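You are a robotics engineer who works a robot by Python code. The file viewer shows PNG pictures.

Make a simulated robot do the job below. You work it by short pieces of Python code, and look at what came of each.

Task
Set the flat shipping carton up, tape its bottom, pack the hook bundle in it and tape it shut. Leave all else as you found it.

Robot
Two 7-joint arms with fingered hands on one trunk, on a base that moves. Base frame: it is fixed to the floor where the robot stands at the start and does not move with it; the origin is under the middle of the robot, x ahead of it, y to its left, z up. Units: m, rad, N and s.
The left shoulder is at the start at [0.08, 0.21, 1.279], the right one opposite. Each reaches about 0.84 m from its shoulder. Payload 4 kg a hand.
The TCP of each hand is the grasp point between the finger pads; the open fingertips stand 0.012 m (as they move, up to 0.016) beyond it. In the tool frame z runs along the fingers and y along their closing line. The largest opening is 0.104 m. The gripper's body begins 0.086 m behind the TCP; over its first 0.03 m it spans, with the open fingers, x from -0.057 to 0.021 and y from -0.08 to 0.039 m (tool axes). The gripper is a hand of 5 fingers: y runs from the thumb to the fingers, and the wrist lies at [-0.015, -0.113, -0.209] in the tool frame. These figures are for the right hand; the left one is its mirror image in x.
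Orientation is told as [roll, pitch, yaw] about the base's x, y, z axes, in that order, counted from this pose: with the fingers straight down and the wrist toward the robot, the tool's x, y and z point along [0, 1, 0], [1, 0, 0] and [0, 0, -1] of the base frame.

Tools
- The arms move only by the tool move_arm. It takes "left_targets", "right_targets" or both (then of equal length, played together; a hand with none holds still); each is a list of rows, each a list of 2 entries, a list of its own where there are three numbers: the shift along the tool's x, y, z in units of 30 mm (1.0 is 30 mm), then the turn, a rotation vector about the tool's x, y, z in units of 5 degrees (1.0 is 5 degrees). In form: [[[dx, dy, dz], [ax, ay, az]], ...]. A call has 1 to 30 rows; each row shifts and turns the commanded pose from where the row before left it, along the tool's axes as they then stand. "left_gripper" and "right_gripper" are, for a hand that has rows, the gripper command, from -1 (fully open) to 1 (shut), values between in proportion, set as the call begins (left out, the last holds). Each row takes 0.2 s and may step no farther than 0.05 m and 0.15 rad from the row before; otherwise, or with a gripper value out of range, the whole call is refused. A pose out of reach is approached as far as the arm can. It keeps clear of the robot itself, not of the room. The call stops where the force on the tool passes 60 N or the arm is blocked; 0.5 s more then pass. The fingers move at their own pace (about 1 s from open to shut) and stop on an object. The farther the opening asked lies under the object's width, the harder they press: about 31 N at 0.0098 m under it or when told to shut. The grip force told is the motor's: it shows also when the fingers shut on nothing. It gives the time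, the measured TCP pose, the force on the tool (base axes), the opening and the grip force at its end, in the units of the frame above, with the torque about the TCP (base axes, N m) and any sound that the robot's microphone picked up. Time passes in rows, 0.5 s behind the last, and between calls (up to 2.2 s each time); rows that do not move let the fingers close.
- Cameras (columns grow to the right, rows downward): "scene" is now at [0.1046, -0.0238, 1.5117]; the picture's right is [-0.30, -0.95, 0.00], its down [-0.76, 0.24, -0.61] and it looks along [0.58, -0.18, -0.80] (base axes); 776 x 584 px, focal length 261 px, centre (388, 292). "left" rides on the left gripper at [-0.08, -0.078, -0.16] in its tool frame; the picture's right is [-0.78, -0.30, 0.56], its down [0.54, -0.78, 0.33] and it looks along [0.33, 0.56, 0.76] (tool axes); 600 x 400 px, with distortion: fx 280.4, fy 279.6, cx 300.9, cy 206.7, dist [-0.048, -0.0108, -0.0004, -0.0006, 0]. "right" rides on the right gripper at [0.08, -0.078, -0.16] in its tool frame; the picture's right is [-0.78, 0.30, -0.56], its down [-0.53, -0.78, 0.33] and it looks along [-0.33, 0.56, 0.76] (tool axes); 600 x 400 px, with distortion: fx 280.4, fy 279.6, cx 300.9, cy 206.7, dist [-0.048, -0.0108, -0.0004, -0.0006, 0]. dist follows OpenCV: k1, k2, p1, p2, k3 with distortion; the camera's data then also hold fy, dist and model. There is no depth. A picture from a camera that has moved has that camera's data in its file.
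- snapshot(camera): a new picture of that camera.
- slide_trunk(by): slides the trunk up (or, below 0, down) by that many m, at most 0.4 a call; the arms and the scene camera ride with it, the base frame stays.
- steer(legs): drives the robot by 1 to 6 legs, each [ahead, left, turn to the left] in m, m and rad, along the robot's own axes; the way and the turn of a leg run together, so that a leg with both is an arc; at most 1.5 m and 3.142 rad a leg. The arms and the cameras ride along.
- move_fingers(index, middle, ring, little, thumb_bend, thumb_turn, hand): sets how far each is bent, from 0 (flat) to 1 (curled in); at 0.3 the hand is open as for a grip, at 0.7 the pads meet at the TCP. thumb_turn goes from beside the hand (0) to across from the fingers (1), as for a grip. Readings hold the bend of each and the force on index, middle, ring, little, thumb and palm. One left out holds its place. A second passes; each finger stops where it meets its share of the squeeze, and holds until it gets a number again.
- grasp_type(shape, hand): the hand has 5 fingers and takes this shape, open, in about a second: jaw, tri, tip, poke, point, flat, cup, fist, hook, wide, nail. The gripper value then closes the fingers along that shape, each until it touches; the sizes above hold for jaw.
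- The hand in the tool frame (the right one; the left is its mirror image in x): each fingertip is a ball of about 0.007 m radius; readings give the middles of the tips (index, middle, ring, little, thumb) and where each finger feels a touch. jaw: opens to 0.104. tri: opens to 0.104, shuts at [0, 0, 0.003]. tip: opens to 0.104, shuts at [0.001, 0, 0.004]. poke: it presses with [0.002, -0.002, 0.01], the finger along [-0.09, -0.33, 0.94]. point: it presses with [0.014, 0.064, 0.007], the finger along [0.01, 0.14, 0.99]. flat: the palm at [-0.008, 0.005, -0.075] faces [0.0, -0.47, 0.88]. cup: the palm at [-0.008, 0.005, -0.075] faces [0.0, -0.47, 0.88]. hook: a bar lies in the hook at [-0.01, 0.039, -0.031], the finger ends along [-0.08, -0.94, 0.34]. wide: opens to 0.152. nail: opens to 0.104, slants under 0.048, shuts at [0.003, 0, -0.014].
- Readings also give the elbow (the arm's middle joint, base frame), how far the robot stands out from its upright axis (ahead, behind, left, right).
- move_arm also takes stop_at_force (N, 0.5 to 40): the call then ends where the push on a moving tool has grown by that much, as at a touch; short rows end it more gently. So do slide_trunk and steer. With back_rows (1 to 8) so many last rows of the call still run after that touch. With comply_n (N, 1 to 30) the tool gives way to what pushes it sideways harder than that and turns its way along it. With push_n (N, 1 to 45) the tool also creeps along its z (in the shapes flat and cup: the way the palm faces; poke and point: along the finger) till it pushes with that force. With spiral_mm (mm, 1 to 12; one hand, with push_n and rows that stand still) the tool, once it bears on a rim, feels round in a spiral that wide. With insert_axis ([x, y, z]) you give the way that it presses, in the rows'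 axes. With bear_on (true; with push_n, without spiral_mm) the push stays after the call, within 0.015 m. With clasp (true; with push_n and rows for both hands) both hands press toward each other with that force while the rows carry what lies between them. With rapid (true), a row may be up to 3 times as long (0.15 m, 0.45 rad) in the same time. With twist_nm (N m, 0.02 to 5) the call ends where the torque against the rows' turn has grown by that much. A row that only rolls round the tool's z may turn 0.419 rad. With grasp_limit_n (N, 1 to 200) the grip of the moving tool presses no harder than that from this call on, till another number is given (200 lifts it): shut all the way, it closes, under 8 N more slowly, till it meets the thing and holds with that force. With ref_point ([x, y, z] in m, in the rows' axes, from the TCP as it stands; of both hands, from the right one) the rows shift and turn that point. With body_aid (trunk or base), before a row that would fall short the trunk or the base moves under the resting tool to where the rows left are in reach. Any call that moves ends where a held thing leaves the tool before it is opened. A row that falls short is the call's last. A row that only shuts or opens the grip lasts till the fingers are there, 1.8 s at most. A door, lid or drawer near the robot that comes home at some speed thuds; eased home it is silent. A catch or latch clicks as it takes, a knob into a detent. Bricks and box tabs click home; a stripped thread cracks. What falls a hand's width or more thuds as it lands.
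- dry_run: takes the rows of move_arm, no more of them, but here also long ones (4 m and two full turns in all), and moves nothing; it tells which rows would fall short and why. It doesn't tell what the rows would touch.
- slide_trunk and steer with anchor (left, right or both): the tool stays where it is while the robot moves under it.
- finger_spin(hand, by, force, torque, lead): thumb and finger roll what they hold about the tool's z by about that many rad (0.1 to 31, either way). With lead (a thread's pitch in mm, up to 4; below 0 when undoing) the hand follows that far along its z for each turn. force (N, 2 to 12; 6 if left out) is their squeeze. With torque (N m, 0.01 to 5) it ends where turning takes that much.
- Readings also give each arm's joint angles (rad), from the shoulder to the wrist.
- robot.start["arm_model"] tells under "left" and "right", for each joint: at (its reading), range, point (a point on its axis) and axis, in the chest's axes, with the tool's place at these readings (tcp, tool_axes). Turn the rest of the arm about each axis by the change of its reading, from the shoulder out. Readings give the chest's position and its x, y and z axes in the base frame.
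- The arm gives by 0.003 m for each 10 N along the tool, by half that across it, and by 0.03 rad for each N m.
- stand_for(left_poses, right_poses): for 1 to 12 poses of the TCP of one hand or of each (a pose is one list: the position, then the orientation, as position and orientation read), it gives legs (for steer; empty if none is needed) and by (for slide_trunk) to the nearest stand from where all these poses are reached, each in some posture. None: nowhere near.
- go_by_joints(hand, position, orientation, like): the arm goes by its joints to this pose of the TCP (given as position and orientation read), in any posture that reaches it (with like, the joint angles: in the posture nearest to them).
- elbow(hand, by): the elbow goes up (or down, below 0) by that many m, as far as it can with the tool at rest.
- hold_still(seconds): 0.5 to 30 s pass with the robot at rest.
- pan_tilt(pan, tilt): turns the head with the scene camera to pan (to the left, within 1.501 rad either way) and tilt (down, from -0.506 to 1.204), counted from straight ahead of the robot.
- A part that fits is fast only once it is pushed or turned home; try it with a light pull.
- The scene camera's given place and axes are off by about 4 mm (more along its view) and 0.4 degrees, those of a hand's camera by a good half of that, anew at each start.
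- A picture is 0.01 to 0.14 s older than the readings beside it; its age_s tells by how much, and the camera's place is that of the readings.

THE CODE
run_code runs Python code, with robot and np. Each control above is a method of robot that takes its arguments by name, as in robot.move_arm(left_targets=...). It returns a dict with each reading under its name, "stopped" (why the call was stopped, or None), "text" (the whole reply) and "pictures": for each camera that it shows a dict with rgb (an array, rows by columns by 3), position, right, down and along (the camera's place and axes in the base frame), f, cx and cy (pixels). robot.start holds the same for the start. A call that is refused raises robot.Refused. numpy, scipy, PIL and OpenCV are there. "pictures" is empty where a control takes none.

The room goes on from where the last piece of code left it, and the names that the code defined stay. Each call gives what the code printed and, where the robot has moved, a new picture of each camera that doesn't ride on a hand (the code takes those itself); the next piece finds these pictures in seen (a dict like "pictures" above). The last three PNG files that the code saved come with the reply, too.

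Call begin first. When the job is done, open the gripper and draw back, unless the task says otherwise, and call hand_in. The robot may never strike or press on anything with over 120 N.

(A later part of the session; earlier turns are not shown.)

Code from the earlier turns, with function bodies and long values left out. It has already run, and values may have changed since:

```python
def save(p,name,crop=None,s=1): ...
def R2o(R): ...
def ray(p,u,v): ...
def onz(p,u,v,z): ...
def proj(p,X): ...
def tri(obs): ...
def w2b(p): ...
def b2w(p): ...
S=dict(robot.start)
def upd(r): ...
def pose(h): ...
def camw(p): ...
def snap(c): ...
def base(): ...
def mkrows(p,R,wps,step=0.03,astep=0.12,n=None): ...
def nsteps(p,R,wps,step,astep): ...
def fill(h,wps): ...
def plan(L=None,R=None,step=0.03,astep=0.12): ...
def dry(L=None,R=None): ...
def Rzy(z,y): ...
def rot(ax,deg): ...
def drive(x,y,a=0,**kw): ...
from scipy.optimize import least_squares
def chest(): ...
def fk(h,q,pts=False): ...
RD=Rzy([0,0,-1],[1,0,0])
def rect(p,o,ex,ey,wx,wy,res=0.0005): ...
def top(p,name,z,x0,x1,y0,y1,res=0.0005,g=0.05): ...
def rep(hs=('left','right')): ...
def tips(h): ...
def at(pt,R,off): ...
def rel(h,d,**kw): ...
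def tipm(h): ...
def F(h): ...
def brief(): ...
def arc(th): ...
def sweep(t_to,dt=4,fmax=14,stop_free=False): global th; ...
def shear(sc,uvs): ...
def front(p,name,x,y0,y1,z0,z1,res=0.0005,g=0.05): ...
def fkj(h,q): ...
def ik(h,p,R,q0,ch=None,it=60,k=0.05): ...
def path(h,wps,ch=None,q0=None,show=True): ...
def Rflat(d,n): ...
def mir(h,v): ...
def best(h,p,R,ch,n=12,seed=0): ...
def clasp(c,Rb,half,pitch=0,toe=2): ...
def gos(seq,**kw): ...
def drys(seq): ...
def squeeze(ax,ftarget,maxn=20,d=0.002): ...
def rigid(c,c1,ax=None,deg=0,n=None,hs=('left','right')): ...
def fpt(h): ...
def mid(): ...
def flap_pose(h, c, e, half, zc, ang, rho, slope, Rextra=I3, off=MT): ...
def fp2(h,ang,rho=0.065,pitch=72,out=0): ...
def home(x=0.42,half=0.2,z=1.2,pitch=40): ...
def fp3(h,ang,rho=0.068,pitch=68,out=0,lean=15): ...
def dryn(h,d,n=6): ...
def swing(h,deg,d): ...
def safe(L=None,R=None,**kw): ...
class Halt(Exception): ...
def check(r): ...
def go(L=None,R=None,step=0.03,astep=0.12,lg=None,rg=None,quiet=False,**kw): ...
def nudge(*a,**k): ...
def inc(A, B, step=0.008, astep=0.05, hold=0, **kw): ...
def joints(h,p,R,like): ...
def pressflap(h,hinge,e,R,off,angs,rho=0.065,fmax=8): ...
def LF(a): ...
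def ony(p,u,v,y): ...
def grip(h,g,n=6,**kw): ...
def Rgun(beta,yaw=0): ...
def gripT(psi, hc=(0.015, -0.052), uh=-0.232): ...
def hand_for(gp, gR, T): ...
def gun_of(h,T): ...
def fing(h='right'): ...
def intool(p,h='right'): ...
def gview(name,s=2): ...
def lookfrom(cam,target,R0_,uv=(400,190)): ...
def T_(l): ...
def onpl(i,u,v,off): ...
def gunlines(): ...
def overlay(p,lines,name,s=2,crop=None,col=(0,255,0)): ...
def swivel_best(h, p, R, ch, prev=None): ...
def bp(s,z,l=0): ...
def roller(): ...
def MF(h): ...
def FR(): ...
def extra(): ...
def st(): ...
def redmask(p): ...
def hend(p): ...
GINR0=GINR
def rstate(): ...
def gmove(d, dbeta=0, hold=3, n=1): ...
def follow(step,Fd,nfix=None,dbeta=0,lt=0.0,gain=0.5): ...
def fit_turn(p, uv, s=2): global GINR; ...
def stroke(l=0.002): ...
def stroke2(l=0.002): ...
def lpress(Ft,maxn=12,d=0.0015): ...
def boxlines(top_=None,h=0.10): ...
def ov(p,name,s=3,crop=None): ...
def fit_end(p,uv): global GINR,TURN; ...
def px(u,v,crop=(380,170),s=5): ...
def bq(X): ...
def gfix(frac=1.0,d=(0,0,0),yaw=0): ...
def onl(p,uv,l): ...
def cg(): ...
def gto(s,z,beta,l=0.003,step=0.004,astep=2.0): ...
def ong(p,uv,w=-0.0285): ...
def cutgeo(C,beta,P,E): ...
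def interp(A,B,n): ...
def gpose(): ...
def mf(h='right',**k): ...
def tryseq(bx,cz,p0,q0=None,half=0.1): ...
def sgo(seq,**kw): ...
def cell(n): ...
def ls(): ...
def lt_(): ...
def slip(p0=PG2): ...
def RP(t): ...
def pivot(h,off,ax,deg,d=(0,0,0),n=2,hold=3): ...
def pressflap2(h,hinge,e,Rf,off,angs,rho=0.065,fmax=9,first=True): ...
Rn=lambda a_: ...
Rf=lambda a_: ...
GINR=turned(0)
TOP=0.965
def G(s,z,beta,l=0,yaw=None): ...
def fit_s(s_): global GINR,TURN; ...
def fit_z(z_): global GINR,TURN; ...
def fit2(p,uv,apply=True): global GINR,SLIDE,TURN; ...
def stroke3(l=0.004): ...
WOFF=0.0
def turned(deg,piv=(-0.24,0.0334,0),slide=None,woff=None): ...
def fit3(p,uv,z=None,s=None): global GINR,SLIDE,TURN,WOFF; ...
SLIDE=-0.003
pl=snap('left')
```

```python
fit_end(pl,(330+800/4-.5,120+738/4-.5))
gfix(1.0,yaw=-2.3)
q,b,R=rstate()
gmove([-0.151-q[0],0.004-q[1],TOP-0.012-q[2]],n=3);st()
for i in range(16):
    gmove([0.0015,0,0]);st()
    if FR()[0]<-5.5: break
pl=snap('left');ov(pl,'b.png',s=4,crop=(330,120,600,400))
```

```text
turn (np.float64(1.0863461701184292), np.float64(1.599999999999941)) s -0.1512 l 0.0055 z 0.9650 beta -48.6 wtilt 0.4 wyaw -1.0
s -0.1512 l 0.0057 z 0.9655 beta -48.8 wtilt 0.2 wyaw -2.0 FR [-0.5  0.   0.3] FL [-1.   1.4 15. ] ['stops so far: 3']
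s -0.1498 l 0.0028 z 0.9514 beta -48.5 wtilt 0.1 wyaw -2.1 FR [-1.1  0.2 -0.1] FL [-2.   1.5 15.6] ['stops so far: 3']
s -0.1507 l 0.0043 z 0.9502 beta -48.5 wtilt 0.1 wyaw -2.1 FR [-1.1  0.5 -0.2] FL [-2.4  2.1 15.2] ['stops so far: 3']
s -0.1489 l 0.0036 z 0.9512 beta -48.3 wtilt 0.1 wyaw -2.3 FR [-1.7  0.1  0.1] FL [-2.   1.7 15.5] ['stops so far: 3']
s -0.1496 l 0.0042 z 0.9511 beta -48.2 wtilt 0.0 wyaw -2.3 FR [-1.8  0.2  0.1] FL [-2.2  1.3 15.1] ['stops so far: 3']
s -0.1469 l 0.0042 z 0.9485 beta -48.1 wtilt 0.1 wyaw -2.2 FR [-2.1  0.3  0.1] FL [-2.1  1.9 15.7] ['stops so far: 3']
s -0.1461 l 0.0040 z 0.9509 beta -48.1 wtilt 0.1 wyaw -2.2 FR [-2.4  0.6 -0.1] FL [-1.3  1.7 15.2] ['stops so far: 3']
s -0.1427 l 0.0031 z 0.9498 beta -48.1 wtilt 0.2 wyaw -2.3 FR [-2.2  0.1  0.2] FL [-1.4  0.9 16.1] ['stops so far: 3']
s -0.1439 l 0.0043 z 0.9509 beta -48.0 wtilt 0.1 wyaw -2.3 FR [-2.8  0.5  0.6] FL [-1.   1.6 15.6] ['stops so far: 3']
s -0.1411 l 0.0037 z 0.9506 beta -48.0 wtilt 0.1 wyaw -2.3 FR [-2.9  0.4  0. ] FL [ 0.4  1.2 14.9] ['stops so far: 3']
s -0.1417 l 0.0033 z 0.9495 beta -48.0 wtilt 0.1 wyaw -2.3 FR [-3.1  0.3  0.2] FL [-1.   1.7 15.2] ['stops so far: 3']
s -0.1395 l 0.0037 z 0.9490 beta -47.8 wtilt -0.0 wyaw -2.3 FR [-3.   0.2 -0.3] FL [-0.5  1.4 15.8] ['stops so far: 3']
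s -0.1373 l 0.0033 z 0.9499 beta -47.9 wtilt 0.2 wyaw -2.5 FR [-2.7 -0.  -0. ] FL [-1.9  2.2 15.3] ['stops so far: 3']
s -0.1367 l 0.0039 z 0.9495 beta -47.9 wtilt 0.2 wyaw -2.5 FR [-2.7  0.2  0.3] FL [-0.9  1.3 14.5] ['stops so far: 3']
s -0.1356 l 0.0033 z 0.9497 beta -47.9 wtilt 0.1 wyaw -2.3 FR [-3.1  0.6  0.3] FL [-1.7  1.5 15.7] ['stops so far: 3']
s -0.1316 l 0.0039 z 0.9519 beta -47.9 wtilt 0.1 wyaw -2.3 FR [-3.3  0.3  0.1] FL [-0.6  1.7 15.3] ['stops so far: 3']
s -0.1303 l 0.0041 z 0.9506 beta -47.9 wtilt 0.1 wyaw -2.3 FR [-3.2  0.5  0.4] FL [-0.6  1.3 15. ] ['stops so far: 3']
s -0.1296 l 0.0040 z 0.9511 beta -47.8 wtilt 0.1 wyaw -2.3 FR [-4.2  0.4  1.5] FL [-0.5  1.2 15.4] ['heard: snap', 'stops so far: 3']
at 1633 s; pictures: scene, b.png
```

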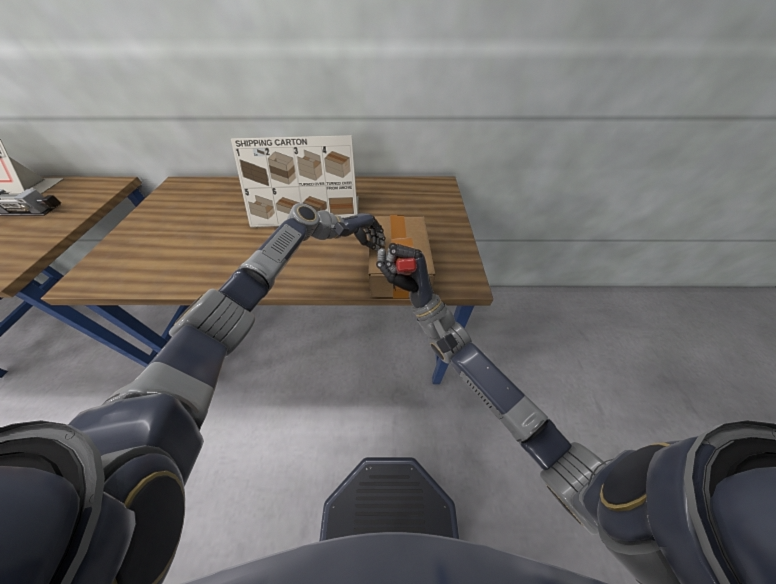

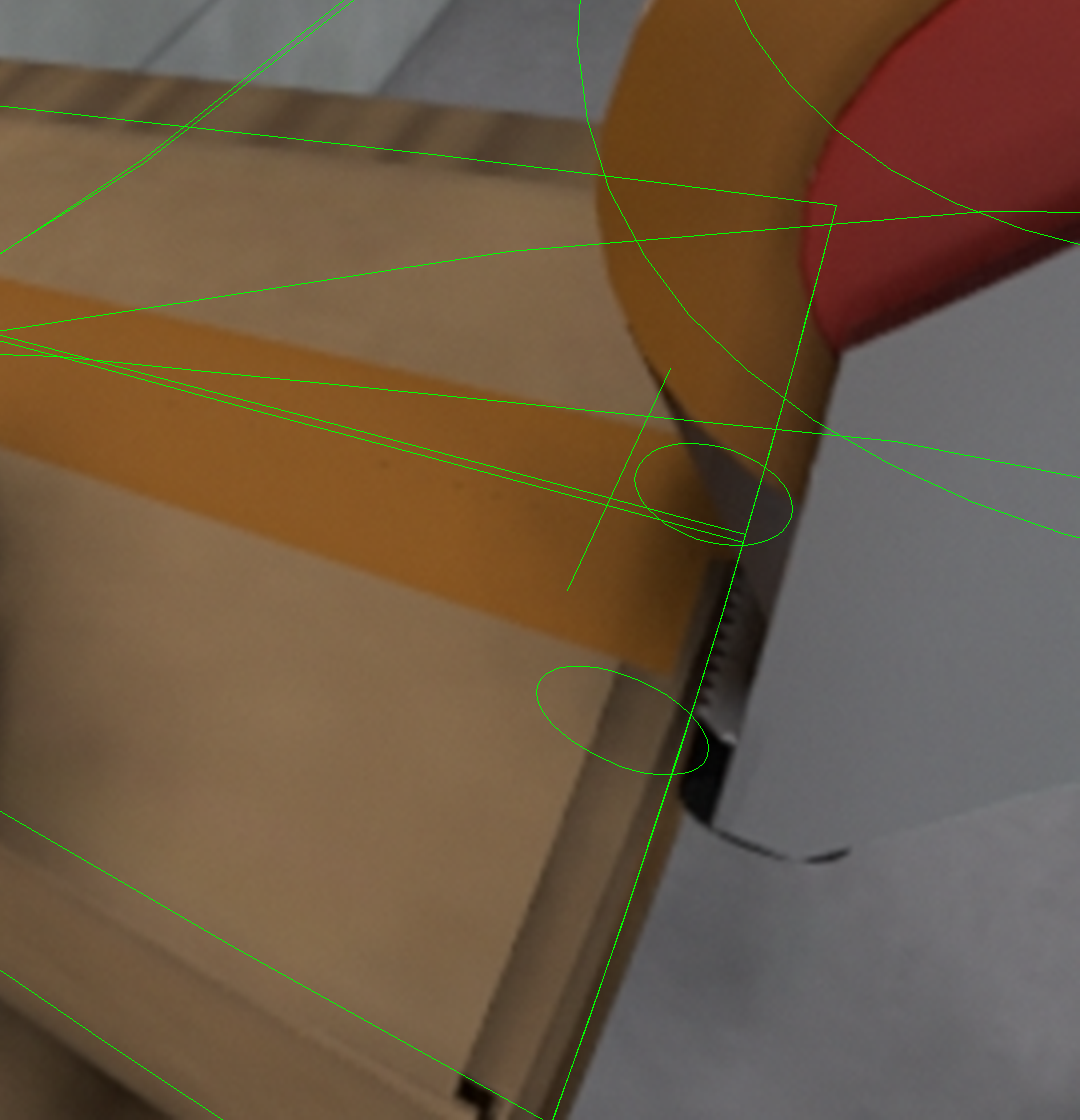

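```python
fit_end(pl,(330+772/4-.5,120+805/4-.5))
gmove([-0.02,0,0],n=5);st()
gmove([-0.04,0,0.0],n=5);st()
pl=snap('left');save(pl,'a.png',crop=(400,200,600,400),s=5)
gmove([-0.02,-0.10,0.03],n=10);st()
save(snap('scene'),'b.png',crop=(340,190,460,320),s=8)
pl=snap('left');save(pl,'c.png',s=2)
```

```text
turn (np.float64(8.719881096530333), np.float64(-4.500000000000037)) s -0.1498 l 0.0048 z 0.9360 beta -41.7 wtilt 0.1 wyaw -2.3
s -0.1659 l 0.0045 z 0.9361 beta -42.8 wtilt 0.1 wyaw -1.9 FR [-0.1  0.   0.1] FL [-1.6  1.  15.5] ['stops so far: 3']
s -0.2057 l 0.0052 z 0.9371 beta -42.8 wtilt 0.1 wyaw -1.9 FR [0.5 0.2 0.1] FL [-1.7  1.7 15.2] ['stops so far: 3']
s -0.2277 l -0.0938 z 0.9656 beta -42.7 wtilt -0.2 wyaw -2.0 FR [-0.1 -0.3 -0.1] FL [-1.5  2.1 15.9] ['stops so far: 3']
at 1639 s; pictures: scene, a.png, b.png, c.png
```

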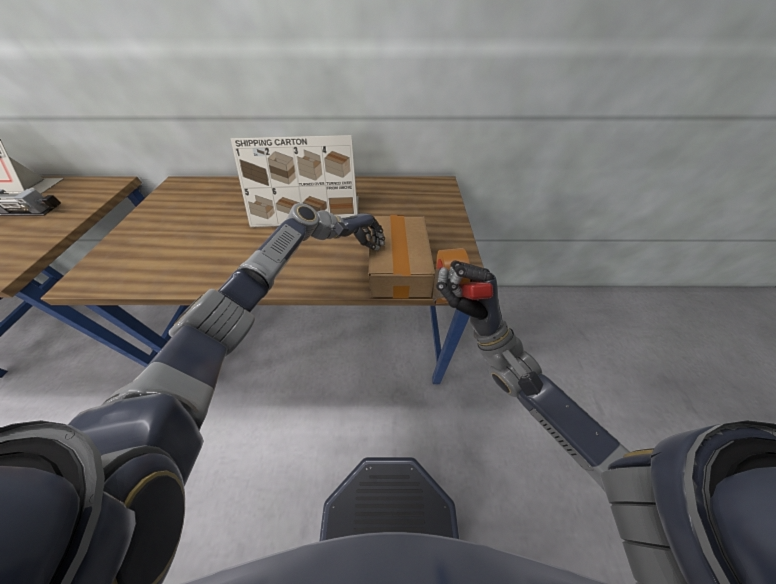

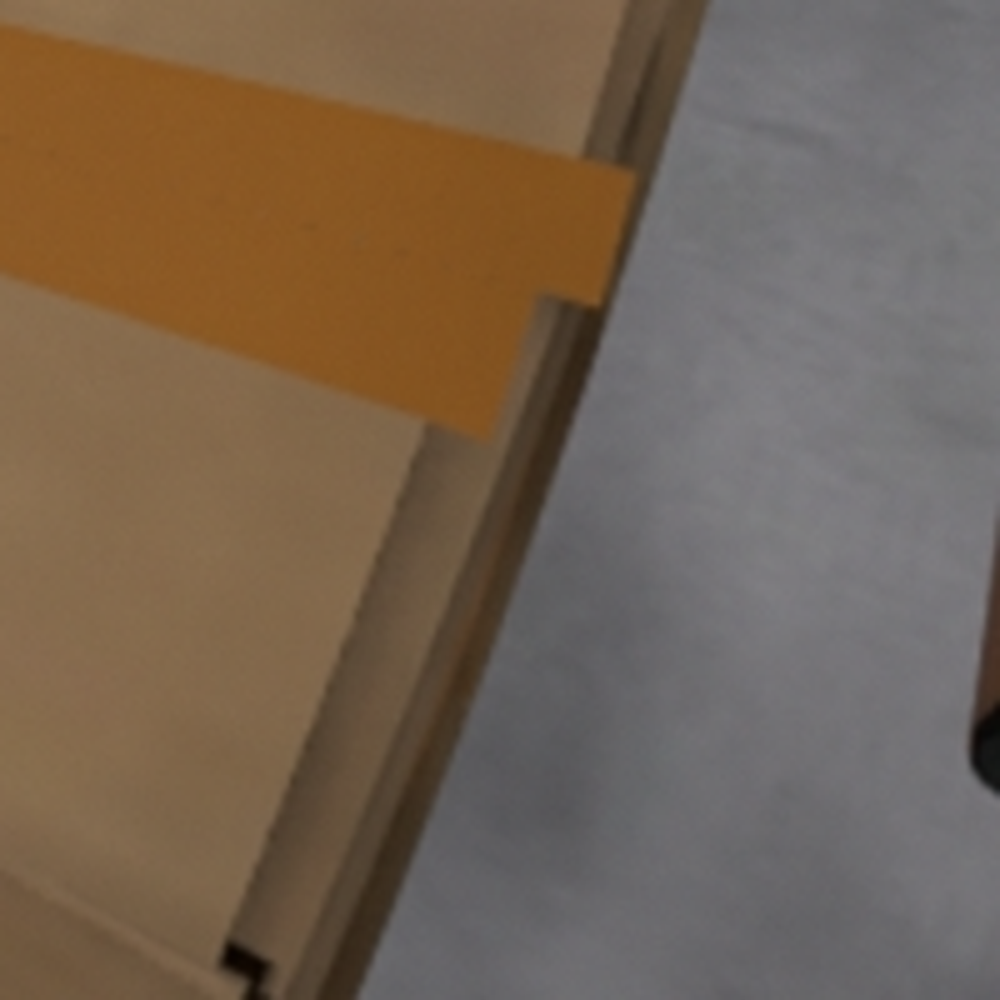

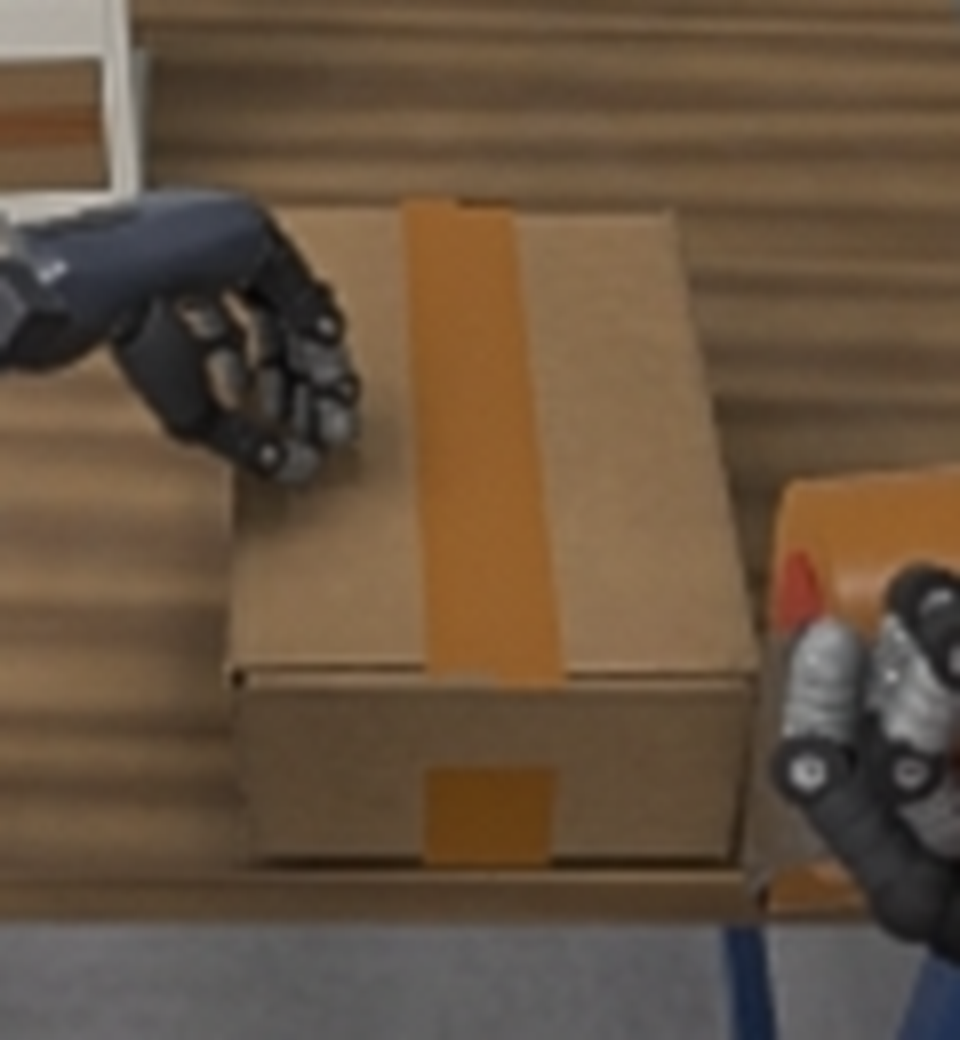

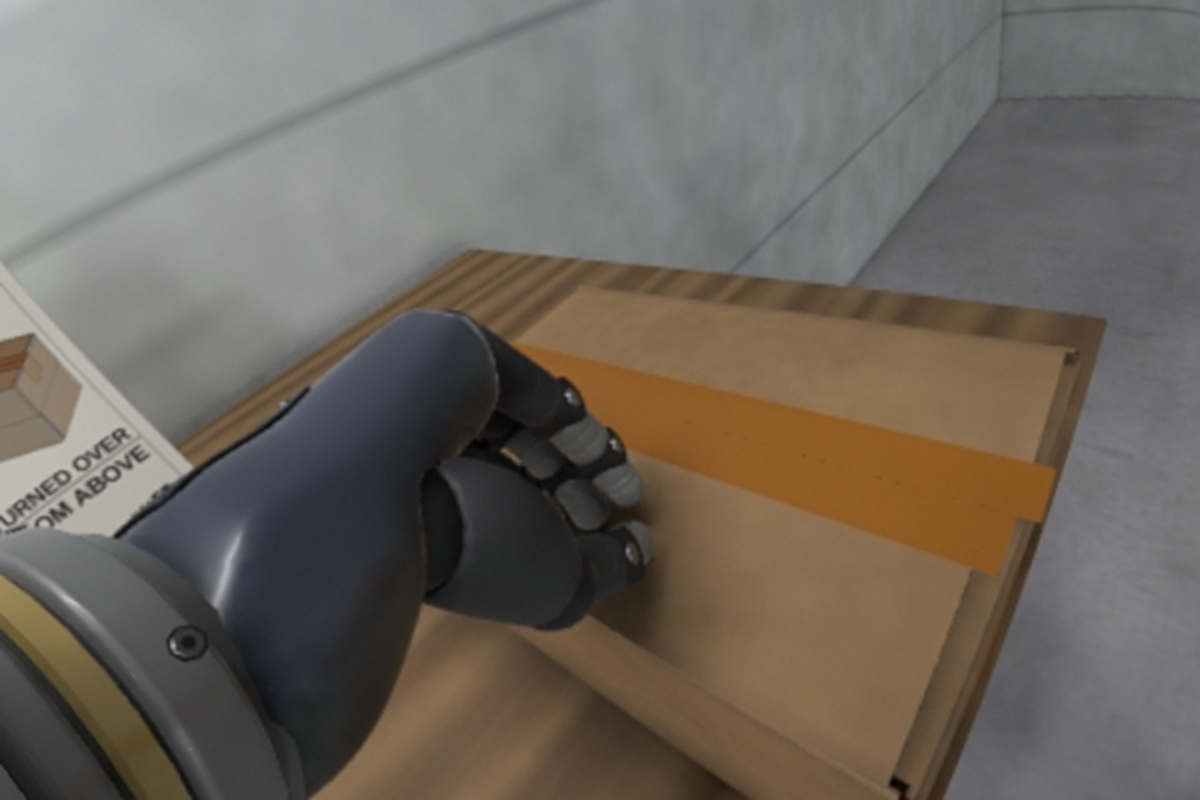

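```python
p,R=pose('left');go(L=[(p+[0,0.005,0.02],R)],step=0.005,quiet=True)
safe(L=[(p+[-0.05,0.1,0.1],R),(np.array([0.33,-0.44,1.08]),rot('z',-85)@rot('y',-5)@RD)],lg=0.0)
upd(robot.move_fingers(hand='right',index=1,middle=1,ring=1,little=1));fing()
upd(robot.move_fingers(hand='right',thumb_bend=1.0));fing()
upd(robot.slide_trunk(by=0.06))
A=pose('right')
wa=hand_for([0.41,-0.80,1.07],Rgun(-25,0),GINR);wb=hand_for([0.42,-0.785,1.07],Rgun(22,0),GINR)
safe(R=[wa]+interp(wa,wb,3),step=0.02,astep=0.08)
print(base(),chest()[0],gun_of('right',GINR)[0])
```

```text
left p [ 0.3315 -0.4379  1.0789] y [ 0.09 -0.99  0.09] z [ 0.01 -0.09 -1.  ] F [1.4 0.2 0.6] T [0.01 0.02 0.01] w 0.0502 g 0.1 ff [0.0, 0.1, 0.0, 0.0, 0.0, 0.0] q [ 1.15  1.16 -1.08  1.58  1.81 -1.71 -1.05] elb [ 0.07 -0.23  1.14]
  | right_touch: [[0.0043, -0.0115, -0.0515], [-0.0081, -0.0094, -0.0468], [-0.0253, -0.0187, -0.0554], [-0.0407, -0.0101, -0.0512], [-0.002, -0.017, -0.0529]]
  | stops so far: 3
[0.94, 0.94, 0.94, 0.9, 0.8, 1.0] [15.2, 20.9, 8.5, 16.5, 3.7, 54.8] F [-0.2 -1.  -3.8] T [0.27 0.35 0.01] 
   tips [[0.0047, -0.0099, -0.0474], [-0.0094, -0.0078, -0.0482], [-0.0244, -0.0191, -0.0532], [-0.0402, -0.0132, -0.0514], [-0.0056, 0.012, -0.0154]] 
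   touch [[0.0043, -0.0099, -0.0512], [-0.0096, -0.0069, -0.0499], [-0.0232, -0.0168, -0.056], [-0.0395, -0.0119, -0.0526], [-0.0024, -0.0166, -0.054]]
[0.94, 0.94, 0.94, 0.9, 0.77, 1.0] [30.8, 16.7, 8.4, 16.7, 9.1, 57.7] F [-0.3 -0.1 -4. ] T [0.27 0.35 0.02] 
   tips [[0.0045, -0.0095, -0.0478], [-0.0102, -0.0101, -0.0476], [-0.0244, -0.0191, -0.0532], [-0.0402, -0.0132, -0.0514], [-0.0022, 0.012, -0.0116]] 
   touch [[0.0043, -0.0107, -0.0489], [-0.0102, -0.0068, -0.0503], [-0.024, -0.0163, -0.0562], [-0.0397, -0.0119, -0.0533], [0.002, -0.0157, -0.053]]
right p [ 0.5676 -0.7192  1.2701] y [ 0.92 -0.35 -0.2 ] z [ 0.33  0.94 -0.09] F [-0.5 -0.3 -4.8] T [ 0.26 -0.2  -0.02] w 0.0278 g 69.6 ff [30.9, 16.8, 8.3, 16.3, 9.1, 57.7] q [ 0.55  0.99 -0.99  1.53  0.8  -0.65  1.76] elb [ 0.19 -1.05  1.15]
  | right_touch: [[0.0026, -0.0111, -0.0488], [-0.0101, -0.0066, -0.0498], [-0.0246, -0.0169, -0.0558], [-0.0403, -0.0114, -0.0533], [0.0016, -0.0162, -0.0534]]
  | stops so far: 3
[-0.0971 -0.695   0.005 ] [-0.0933 -0.6948  1.329 ] [ 0.4186 -0.7846  1.0709]
at 1653 s; pictures: scene
```

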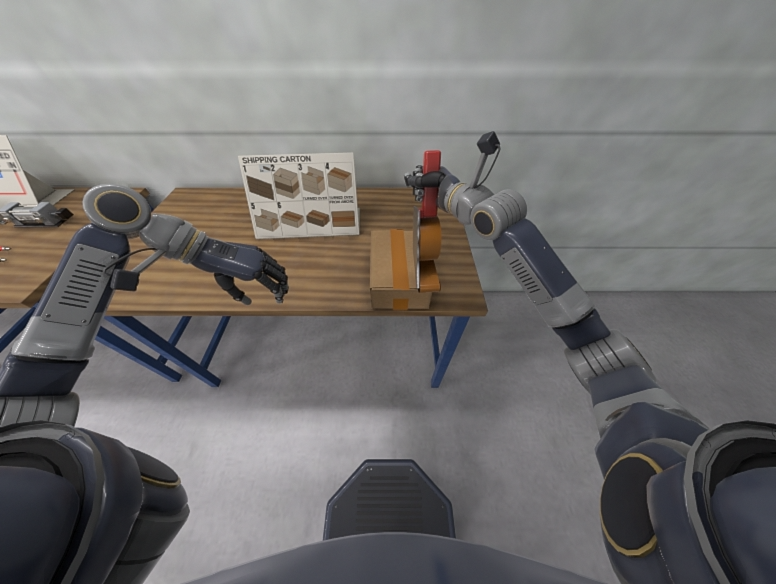

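```python
drive(0.225,-0.64,0.005)
print(gun_of('right',GINR)[0],pose('left')[0])
safe(R=[G(0.07,1.04,12,0.004)['right']],step=0.02,quiet=True)
safe(L=(bp(0.10,1.08,0.17),rot('x',-15)@rot('z',-85)@RD),step=0.02,quiet=True)
l9=snap('left');ov(l9,'l.png',s=2);ov(l9,'a.png',s=6,crop=(280,60,460,240))
sc=snap('scene');ov(sc,'b.png',s=7,crop=(370,220,480,370))
```

```text
base [-0.0971 -0.695   0.005 ] stopped in leg 1: the robot was blocked (no touch is felt but through what it carries); the commanded pose is now the measured one
[ 0.4118 -0.7911  1.0527] [ 0.3315 -0.4377  1.1388]
NOT RUN: right hand would fall short: row 14, 15, 16, 17 (row 14: joint 4 at its end (1 is at the shoulder); short by 0.012 m and 0.0 rad; no clear posture reaches the last pose from here; it does with the base 0.2 m ahead and 0.0 to the left; with body_aid the robot looks for a place from which the rows are in reach)
right fingertips at the last pose, as now bent (base frame): [[0.588, -0.875, 1.27], [0.588, -0.875, 1.255], [0.577, -0.873, 1.241], [0.581, -0.876, 1.225], [0.625, -0.856, 1.261]]
NOT RUN: left hand would fall short: row 13, 14, 15, 16, 17, 18, 19, 20, 21 (row 13: joint 4 at its end (1 is at the shoulder); short by 0.015 m and 0.0 rad; no clear posture reaches the last pose from here; it does with the base 0.3 m ahead and 0.0 to the left; with body_aid the robot looks for a place from which the rows are in reach)
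left fingertips at the last pose, as now bent (base frame): [[0.552, -0.753, 1.085], [0.569, -0.756, 1.085], [0.586, -0.758, 1.087], [0.6, -0.76, 1.1], [0.57, -0.69, 1.06
at 1658 s; pictures: scene, l.png, a.png, b.png
```

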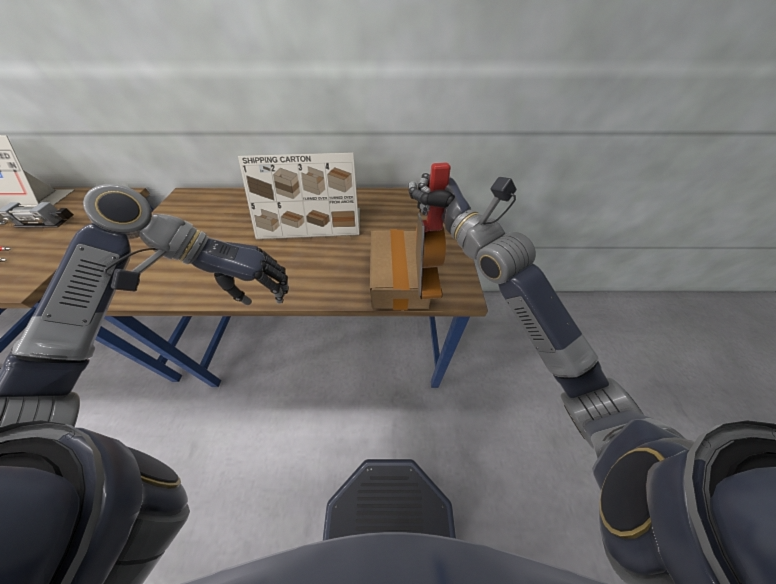

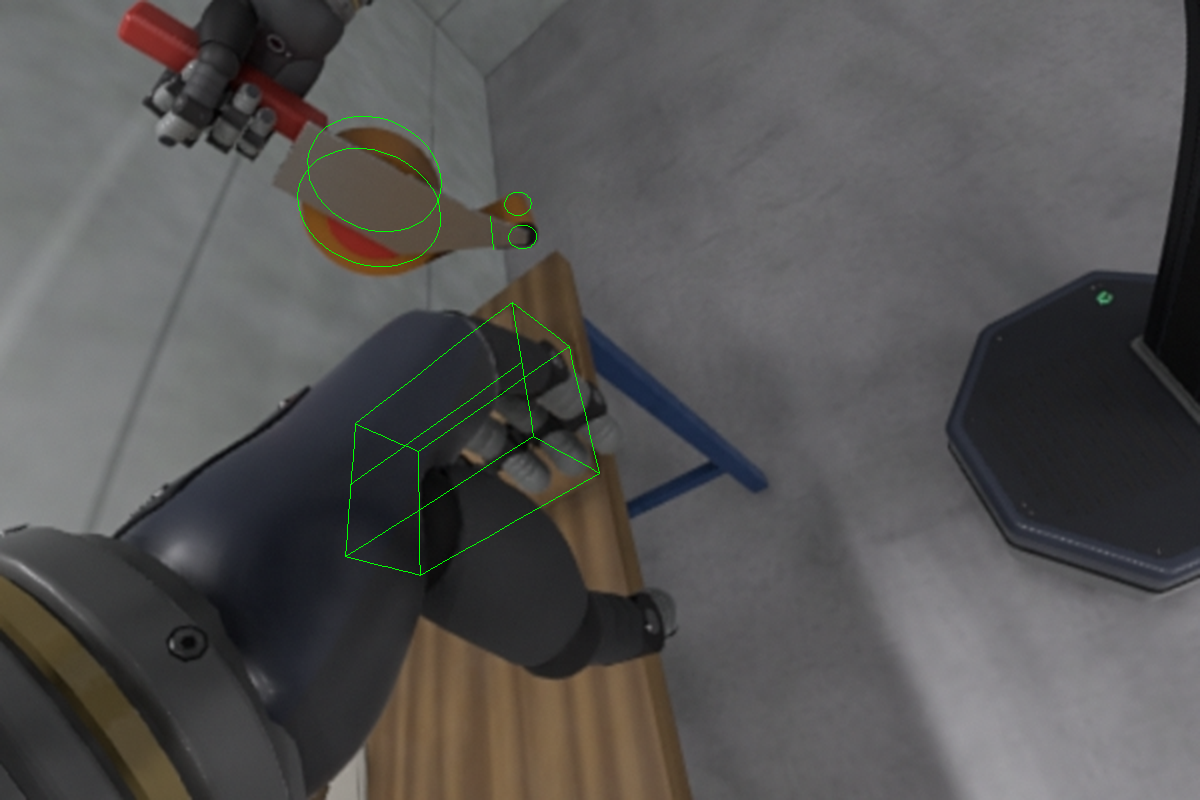

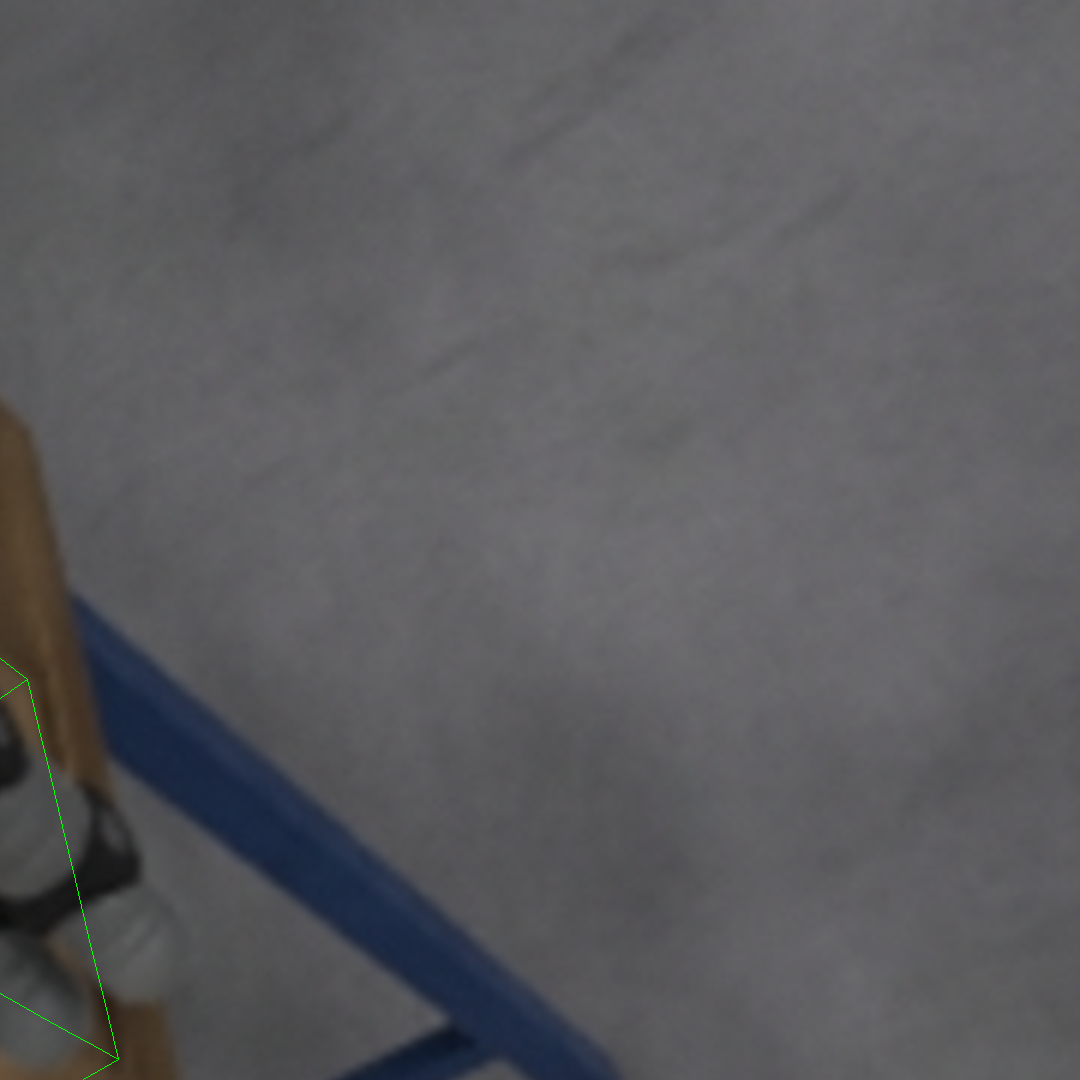

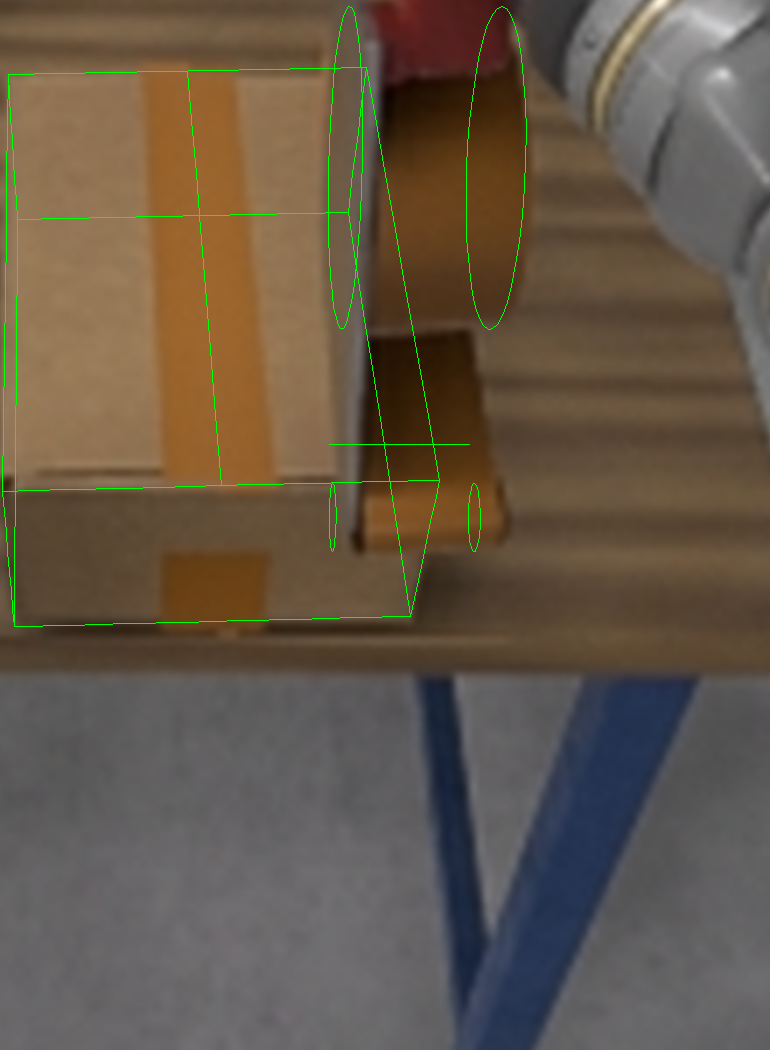

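```python
print(S['text'])
upd(robot.pan_tilt(pan=0,tilt=1.2));save(snap('scene'),'a.png',s=1.5)
upd(robot.pan_tilt(pan=-1.2,tilt=1.1));save(snap('scene'),'b.png',s=1.5)
upd(robot.pan_tilt(pan=1.2,tilt=1.1));save(snap('scene'),'c.png',s=1.5)
upd(robot.pan_tilt(pan=0,tilt=0.9));rep()
```

```text
time_s: 1657.5
left_position: [0.2089, -0.5078, 1.1388]
left_orientation: [-0.004, -0.089, -1.739]
left_wrist_force: [0.0, 0.3, 0.6]
left_wrist_torque: [0.02, 0.0, 0.0]
left_gripper_width: 0.0502
left_grasp_force: 0.1
left_shape: jaw
left_bend: [0.5, 0.5, 0.5, 0.5, 0.52, 1.0]
left_finger forces: [0.0, 0.0, 0.2, 0.0, 0.0, 0.0]
left_fingertips: [[-0.0069, 0.0332, 0.003], [0.0108, 0.0331, 0.0035], [0.0282, 0.0335, 0.0018], [0.042, 0.0352, -0.0121], [0.0015, -0.0337, 0.0026]]
left_joint angles: [1.155, 1.168, -1.093, 1.581, 1.824, -1.702, -1.051]
left_elbow: [0.0136, -0.2417, 1.2022]
right_position: [0.2981, -0.8282, 1.2852]
right_orientation: [1.571, -0.07, -0.616]
right_wrist_force: [-0.9, 0.2, -4.2]
right_wrist_torque: [0.21, -0.12, -0.02]
right_gripper_width: 0.0278
right_grasp_force: 69.6
right_shape: fingers
right_bend: [0.94, 0.94, 0.94, 0.9, 0.77, 1.0]
right_finger forces: [31.0, 16.8, 8.2, 16.4, 8.8, 57.8]
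right_fingertips: [[0.0045, -0.0095, -0.0478], [-0.0102, -0.0101, -0.0476], [-0.0244, -0.0191, -0.0532], [-0.0402, -0.0132, -0.0514], [-0.0022, 0.012, -0.0116]]
right_touch: [[0.0032, -0.0107, -0.0498], [-0.0096, -0.0076, -0.0493], [-0.0232, -0.0168, -0.0556], [-0.0399, -0.0124, -0.0537], [0.0018, -0.0158, -0.0538]]
right_joint angles: [0.691, 0.744, -1.038, 1.792, 0.604, -0.478, 1.628]
right_elbow: [-0.1485, -1.041, 1.099]
trunk travel left (down, up): [-0.704, 0.136]
robot x, y, heading: [-0.2712, -0.6472, -0.253]
stands out: [0.626, 0.27, 0.536, 0.42]
chest position: [-0.2677, -0.6479, 1.3295]
chest axes: [[0.9676, -0.2524, -0.0028], [0.2524, 0.9676, -0.0005], [0.0029, -0.0002, 1.0]]
head pan, tilt: [0.0, 0.899]
stops so far: 4
stopped in leg 1: the robot was blocked (no touch is felt but through what it carries); the commanded pose is now the measured one
left p [ 0.3318 -0.4377  1.1387] y [ 0.09 -0.99  0.09] z [ 0.   -0.09 -1.  ] F [-0.3 -0.3 -0.5] T [-0.01  0.02  0.  ] w 0.0502 g 0.0 ff [0.1, 0.0, 0.1, 0.0, 0.1, 0.0] q [ 1.16  1.17 -1.09  1.58  1.82 -1.7  -1.05] elb [ 0.07 -0.23  1.2 ]
right p [ 0.5003 -0.7267  1.2846] y [ 0.93 -0.35  0.07] z [ 0.35  0.94 -0.  ] F [-0.6 -0.5 -4.2] T [ 0.24 -0.05  0.  ] w 0.0278 g 69.3 ff [31.0, 16.8, 8.4, 16.2, 9.0, 57.7] q [ 0.69  0.74 -1.04  1.79  0.6  -0.48  1.63] elb [ 0.12 -1.04  1.1 ]
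  | right_touch: [[0.0022, -0.0104, -0.0489], [-0.0092, -0.0068, -0.0506], [-0.0239, -0.0174, -0.0566], [-0.0399, -0.0118, -0.0536], [0.0021, -0.0153, -0.0533]]
  | stops so far: 4
at 1665 s; pictures: scene, a.png, b.png, c.png
```

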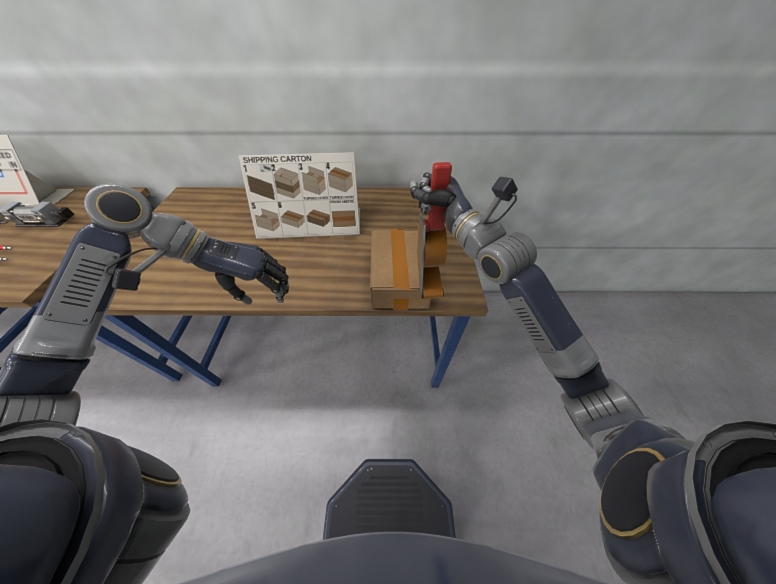

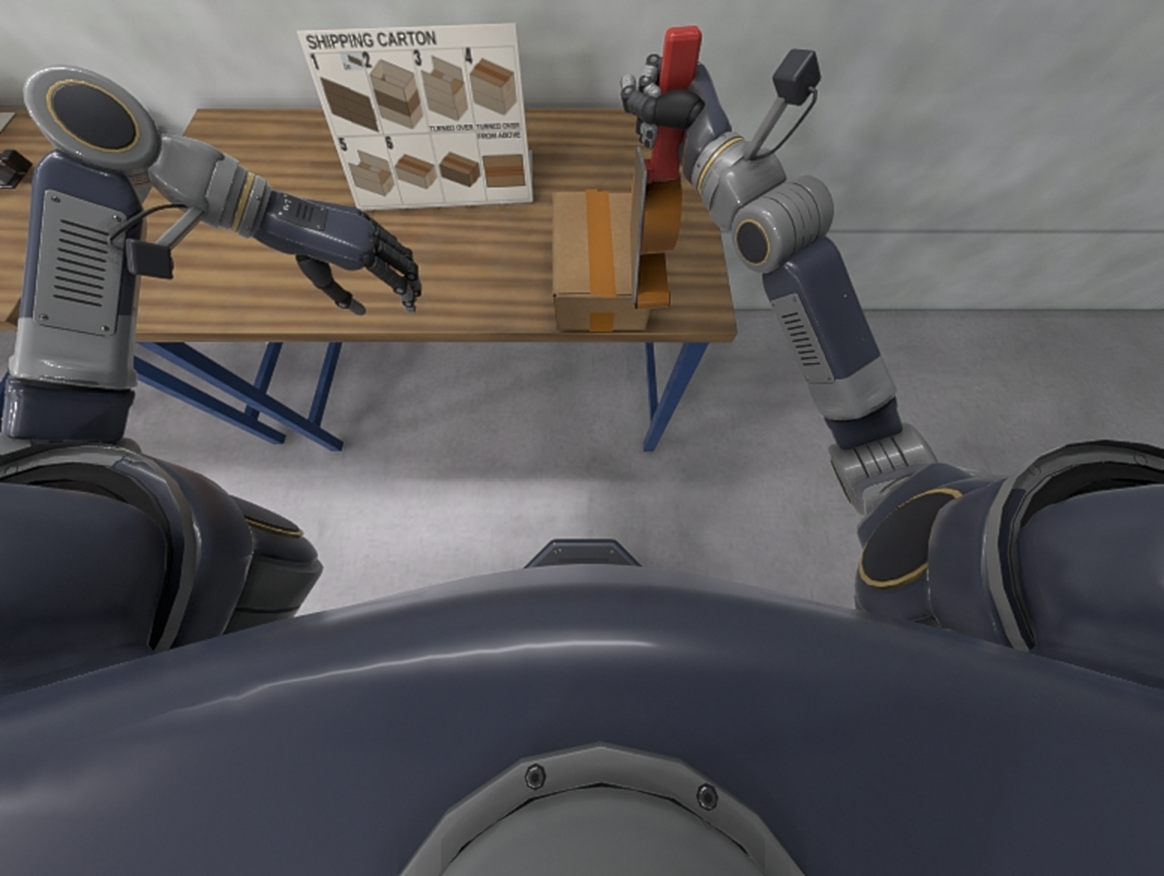

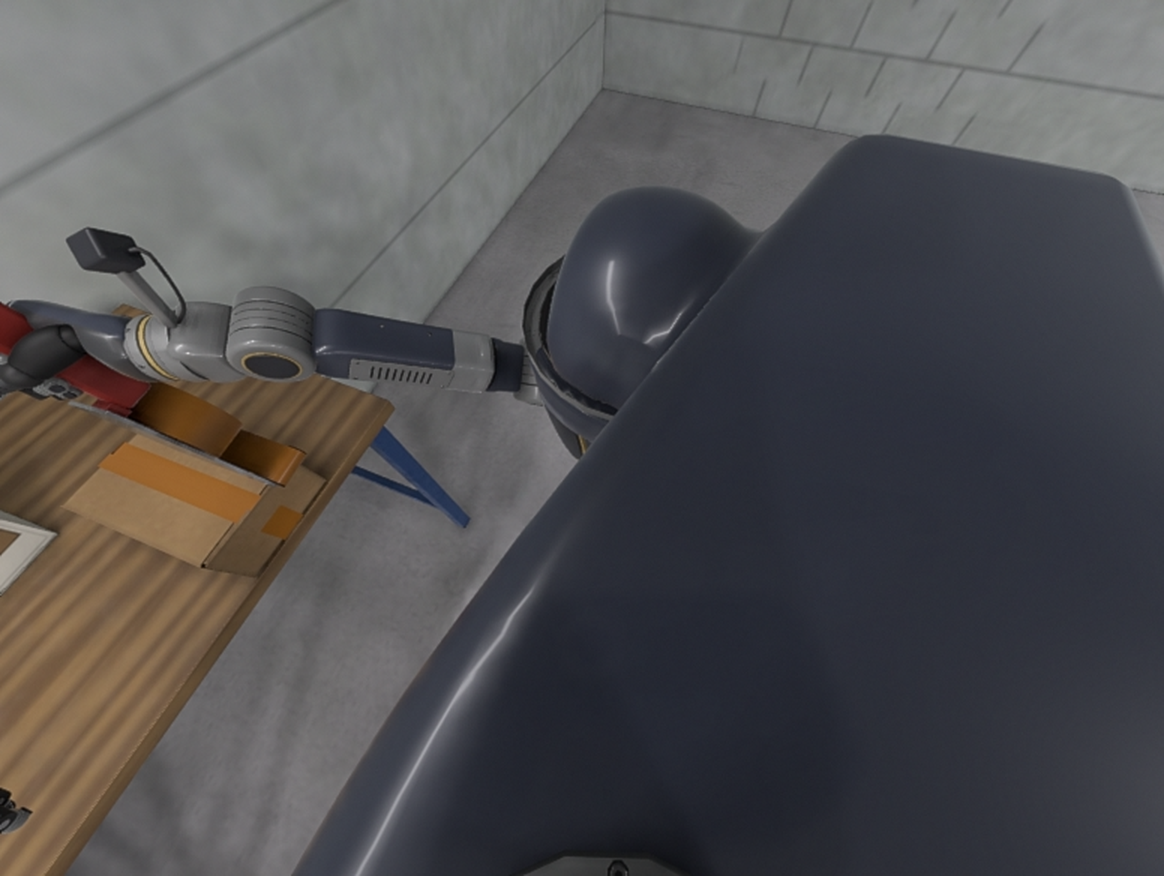

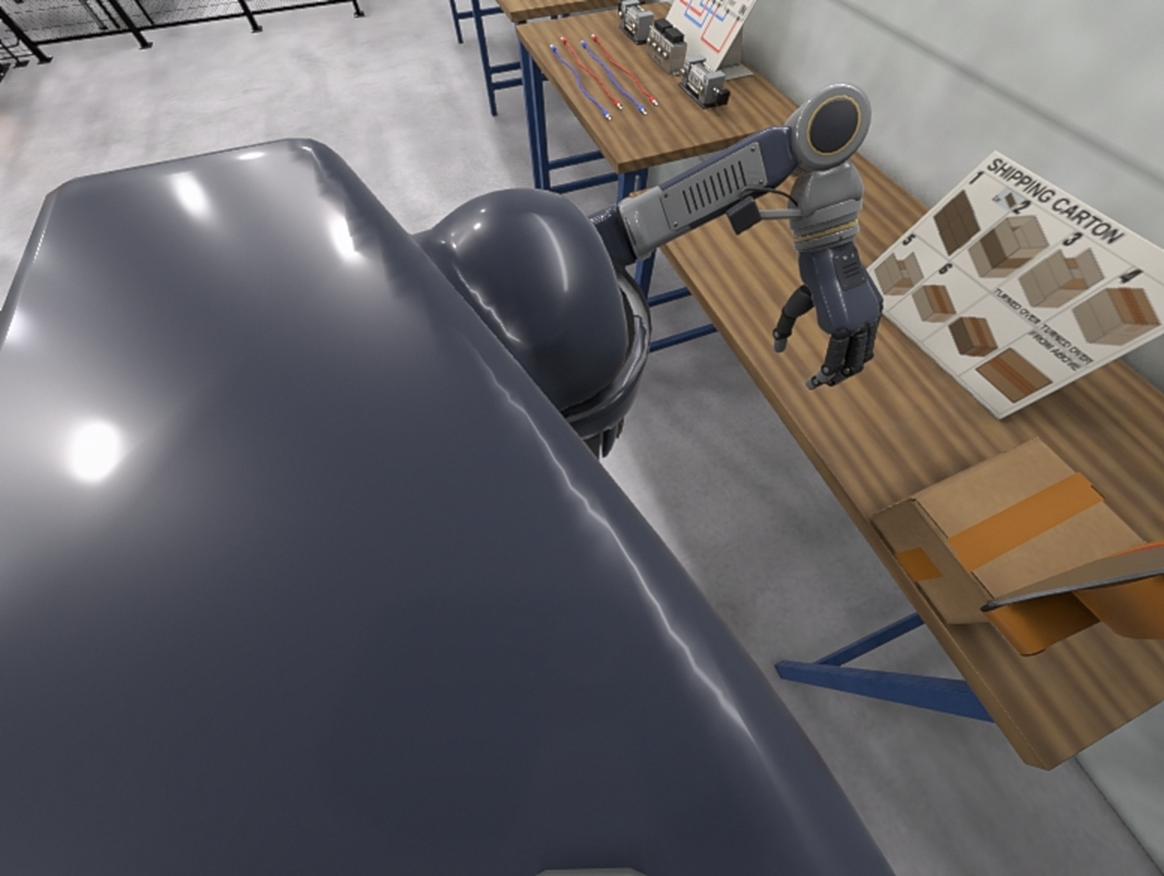

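```python
upd(robot.move_fingers(hand='right',thumb_bend=0.6));fing()
upd(robot.move_fingers(hand='right',index=1));fing();print(S['right_grasp_force'])
b=base();r=drive(b[0]+0.08,b[1]+0.014,b[2]);rep()
```

```text
[0.95, 0.95, 0.94, 0.9, 0.46, 1.0] [13.5, 15.3, 8.9, 17.4, 0.0, 54.8] F [-0.  -0.2 -4.4] T [ 0.28 -0.1  -0.04] 
   tips [[0.0042, -0.0102, -0.0492], [-0.0095, -0.0106, -0.0481], [-0.0244, -0.0191, -0.0532], [-0.0405, -0.0137, -0.0514], [-0.0065, -0.0155, -0.0011]] 
   touch [[0.004, -0.0093, -0.053], [-0.0096, -0.008, -0.0521], [-0.0242, -0.0163, -0.0559], [-0.0402, -0.0119, -0.0527], None]
[0.95, 0.95, 0.94, 0.9, 0.51, 1.0] [12.8, 15.4, 9.0, 17.9, 0.1, 54.6] F [ 1.1 -0.5 -4.8] T [ 0.26 -0.1   0.01] 
   tips [[0.0049, -0.0107, -0.0487], [-0.0095, -0.0106, -0.0481], [-0.0244, -0.0191, -0.0532], [-0.0405, -0.0137, -0.0514], [-0.013, -0.0139, -0.0027]] 
   touch [[0.0051, -0.009, -0.0534], [-0.0099, -0.0081, -0.0519], [-0.0246, -0.0171, -0.0557], [-0.0398, -0.0116, -0.0531], None]
54.6
base [-0.0971 -0.695   0.005 ] stopped in leg 1: the robot was blocked (no touch is felt but through what it carries); the commanded pose is now the measured one
left p [ 0.3318 -0.4377  1.1387] y [ 0.09 -0.99  0.09] z [ 0.   -0.09 -1.  ] F [-0.4  0.4  0.7] T [-0.03 -0.02  0.  ] w 0.0502 g 0.0 ff [0.0, 0.0, 0.0, 0.0, 0.0, 0.0] q [ 1.16  1.17 -1.09  1.58  1.82 -1.7  -1.05] elb [ 0.07 -0.23  1.2 ]
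right p [ 0.5003 -0.7267  1.2846] y [ 0.93 -0.35  0.07] z [ 0.35  0.94 -0.  ] F [ 0.9 -0.3 -4.1] T [ 0.26 -0.08 -0.01] w 0.0358 g 55.0 ff [12.8, 15.4, 9.0, 17.8, 0.1, 54.6] q [ 0.69  0.74 -1.04  1.79  0.6  -0.48  1.63] elb [ 0.12 -1.04  1.1 ]
STOPPED stopped in leg 1: the robot was blocked (no touch is felt but through what it carries); the commanded pose is now the measured one
  | right_touch: [[0.0047, -0.0091, -0.0526], [-0.01, -0.0083, -0.0522], [-0.0241, -0.0169, -0.0558], [-0.0403, -0.0114, -0.053], -]
  | stops so far: 5
  | stopped in leg 1: the robot was blocked (no touch is felt but through what it carries); the commanded pose is now the measured one
at 1670 s; pictures: scene
```

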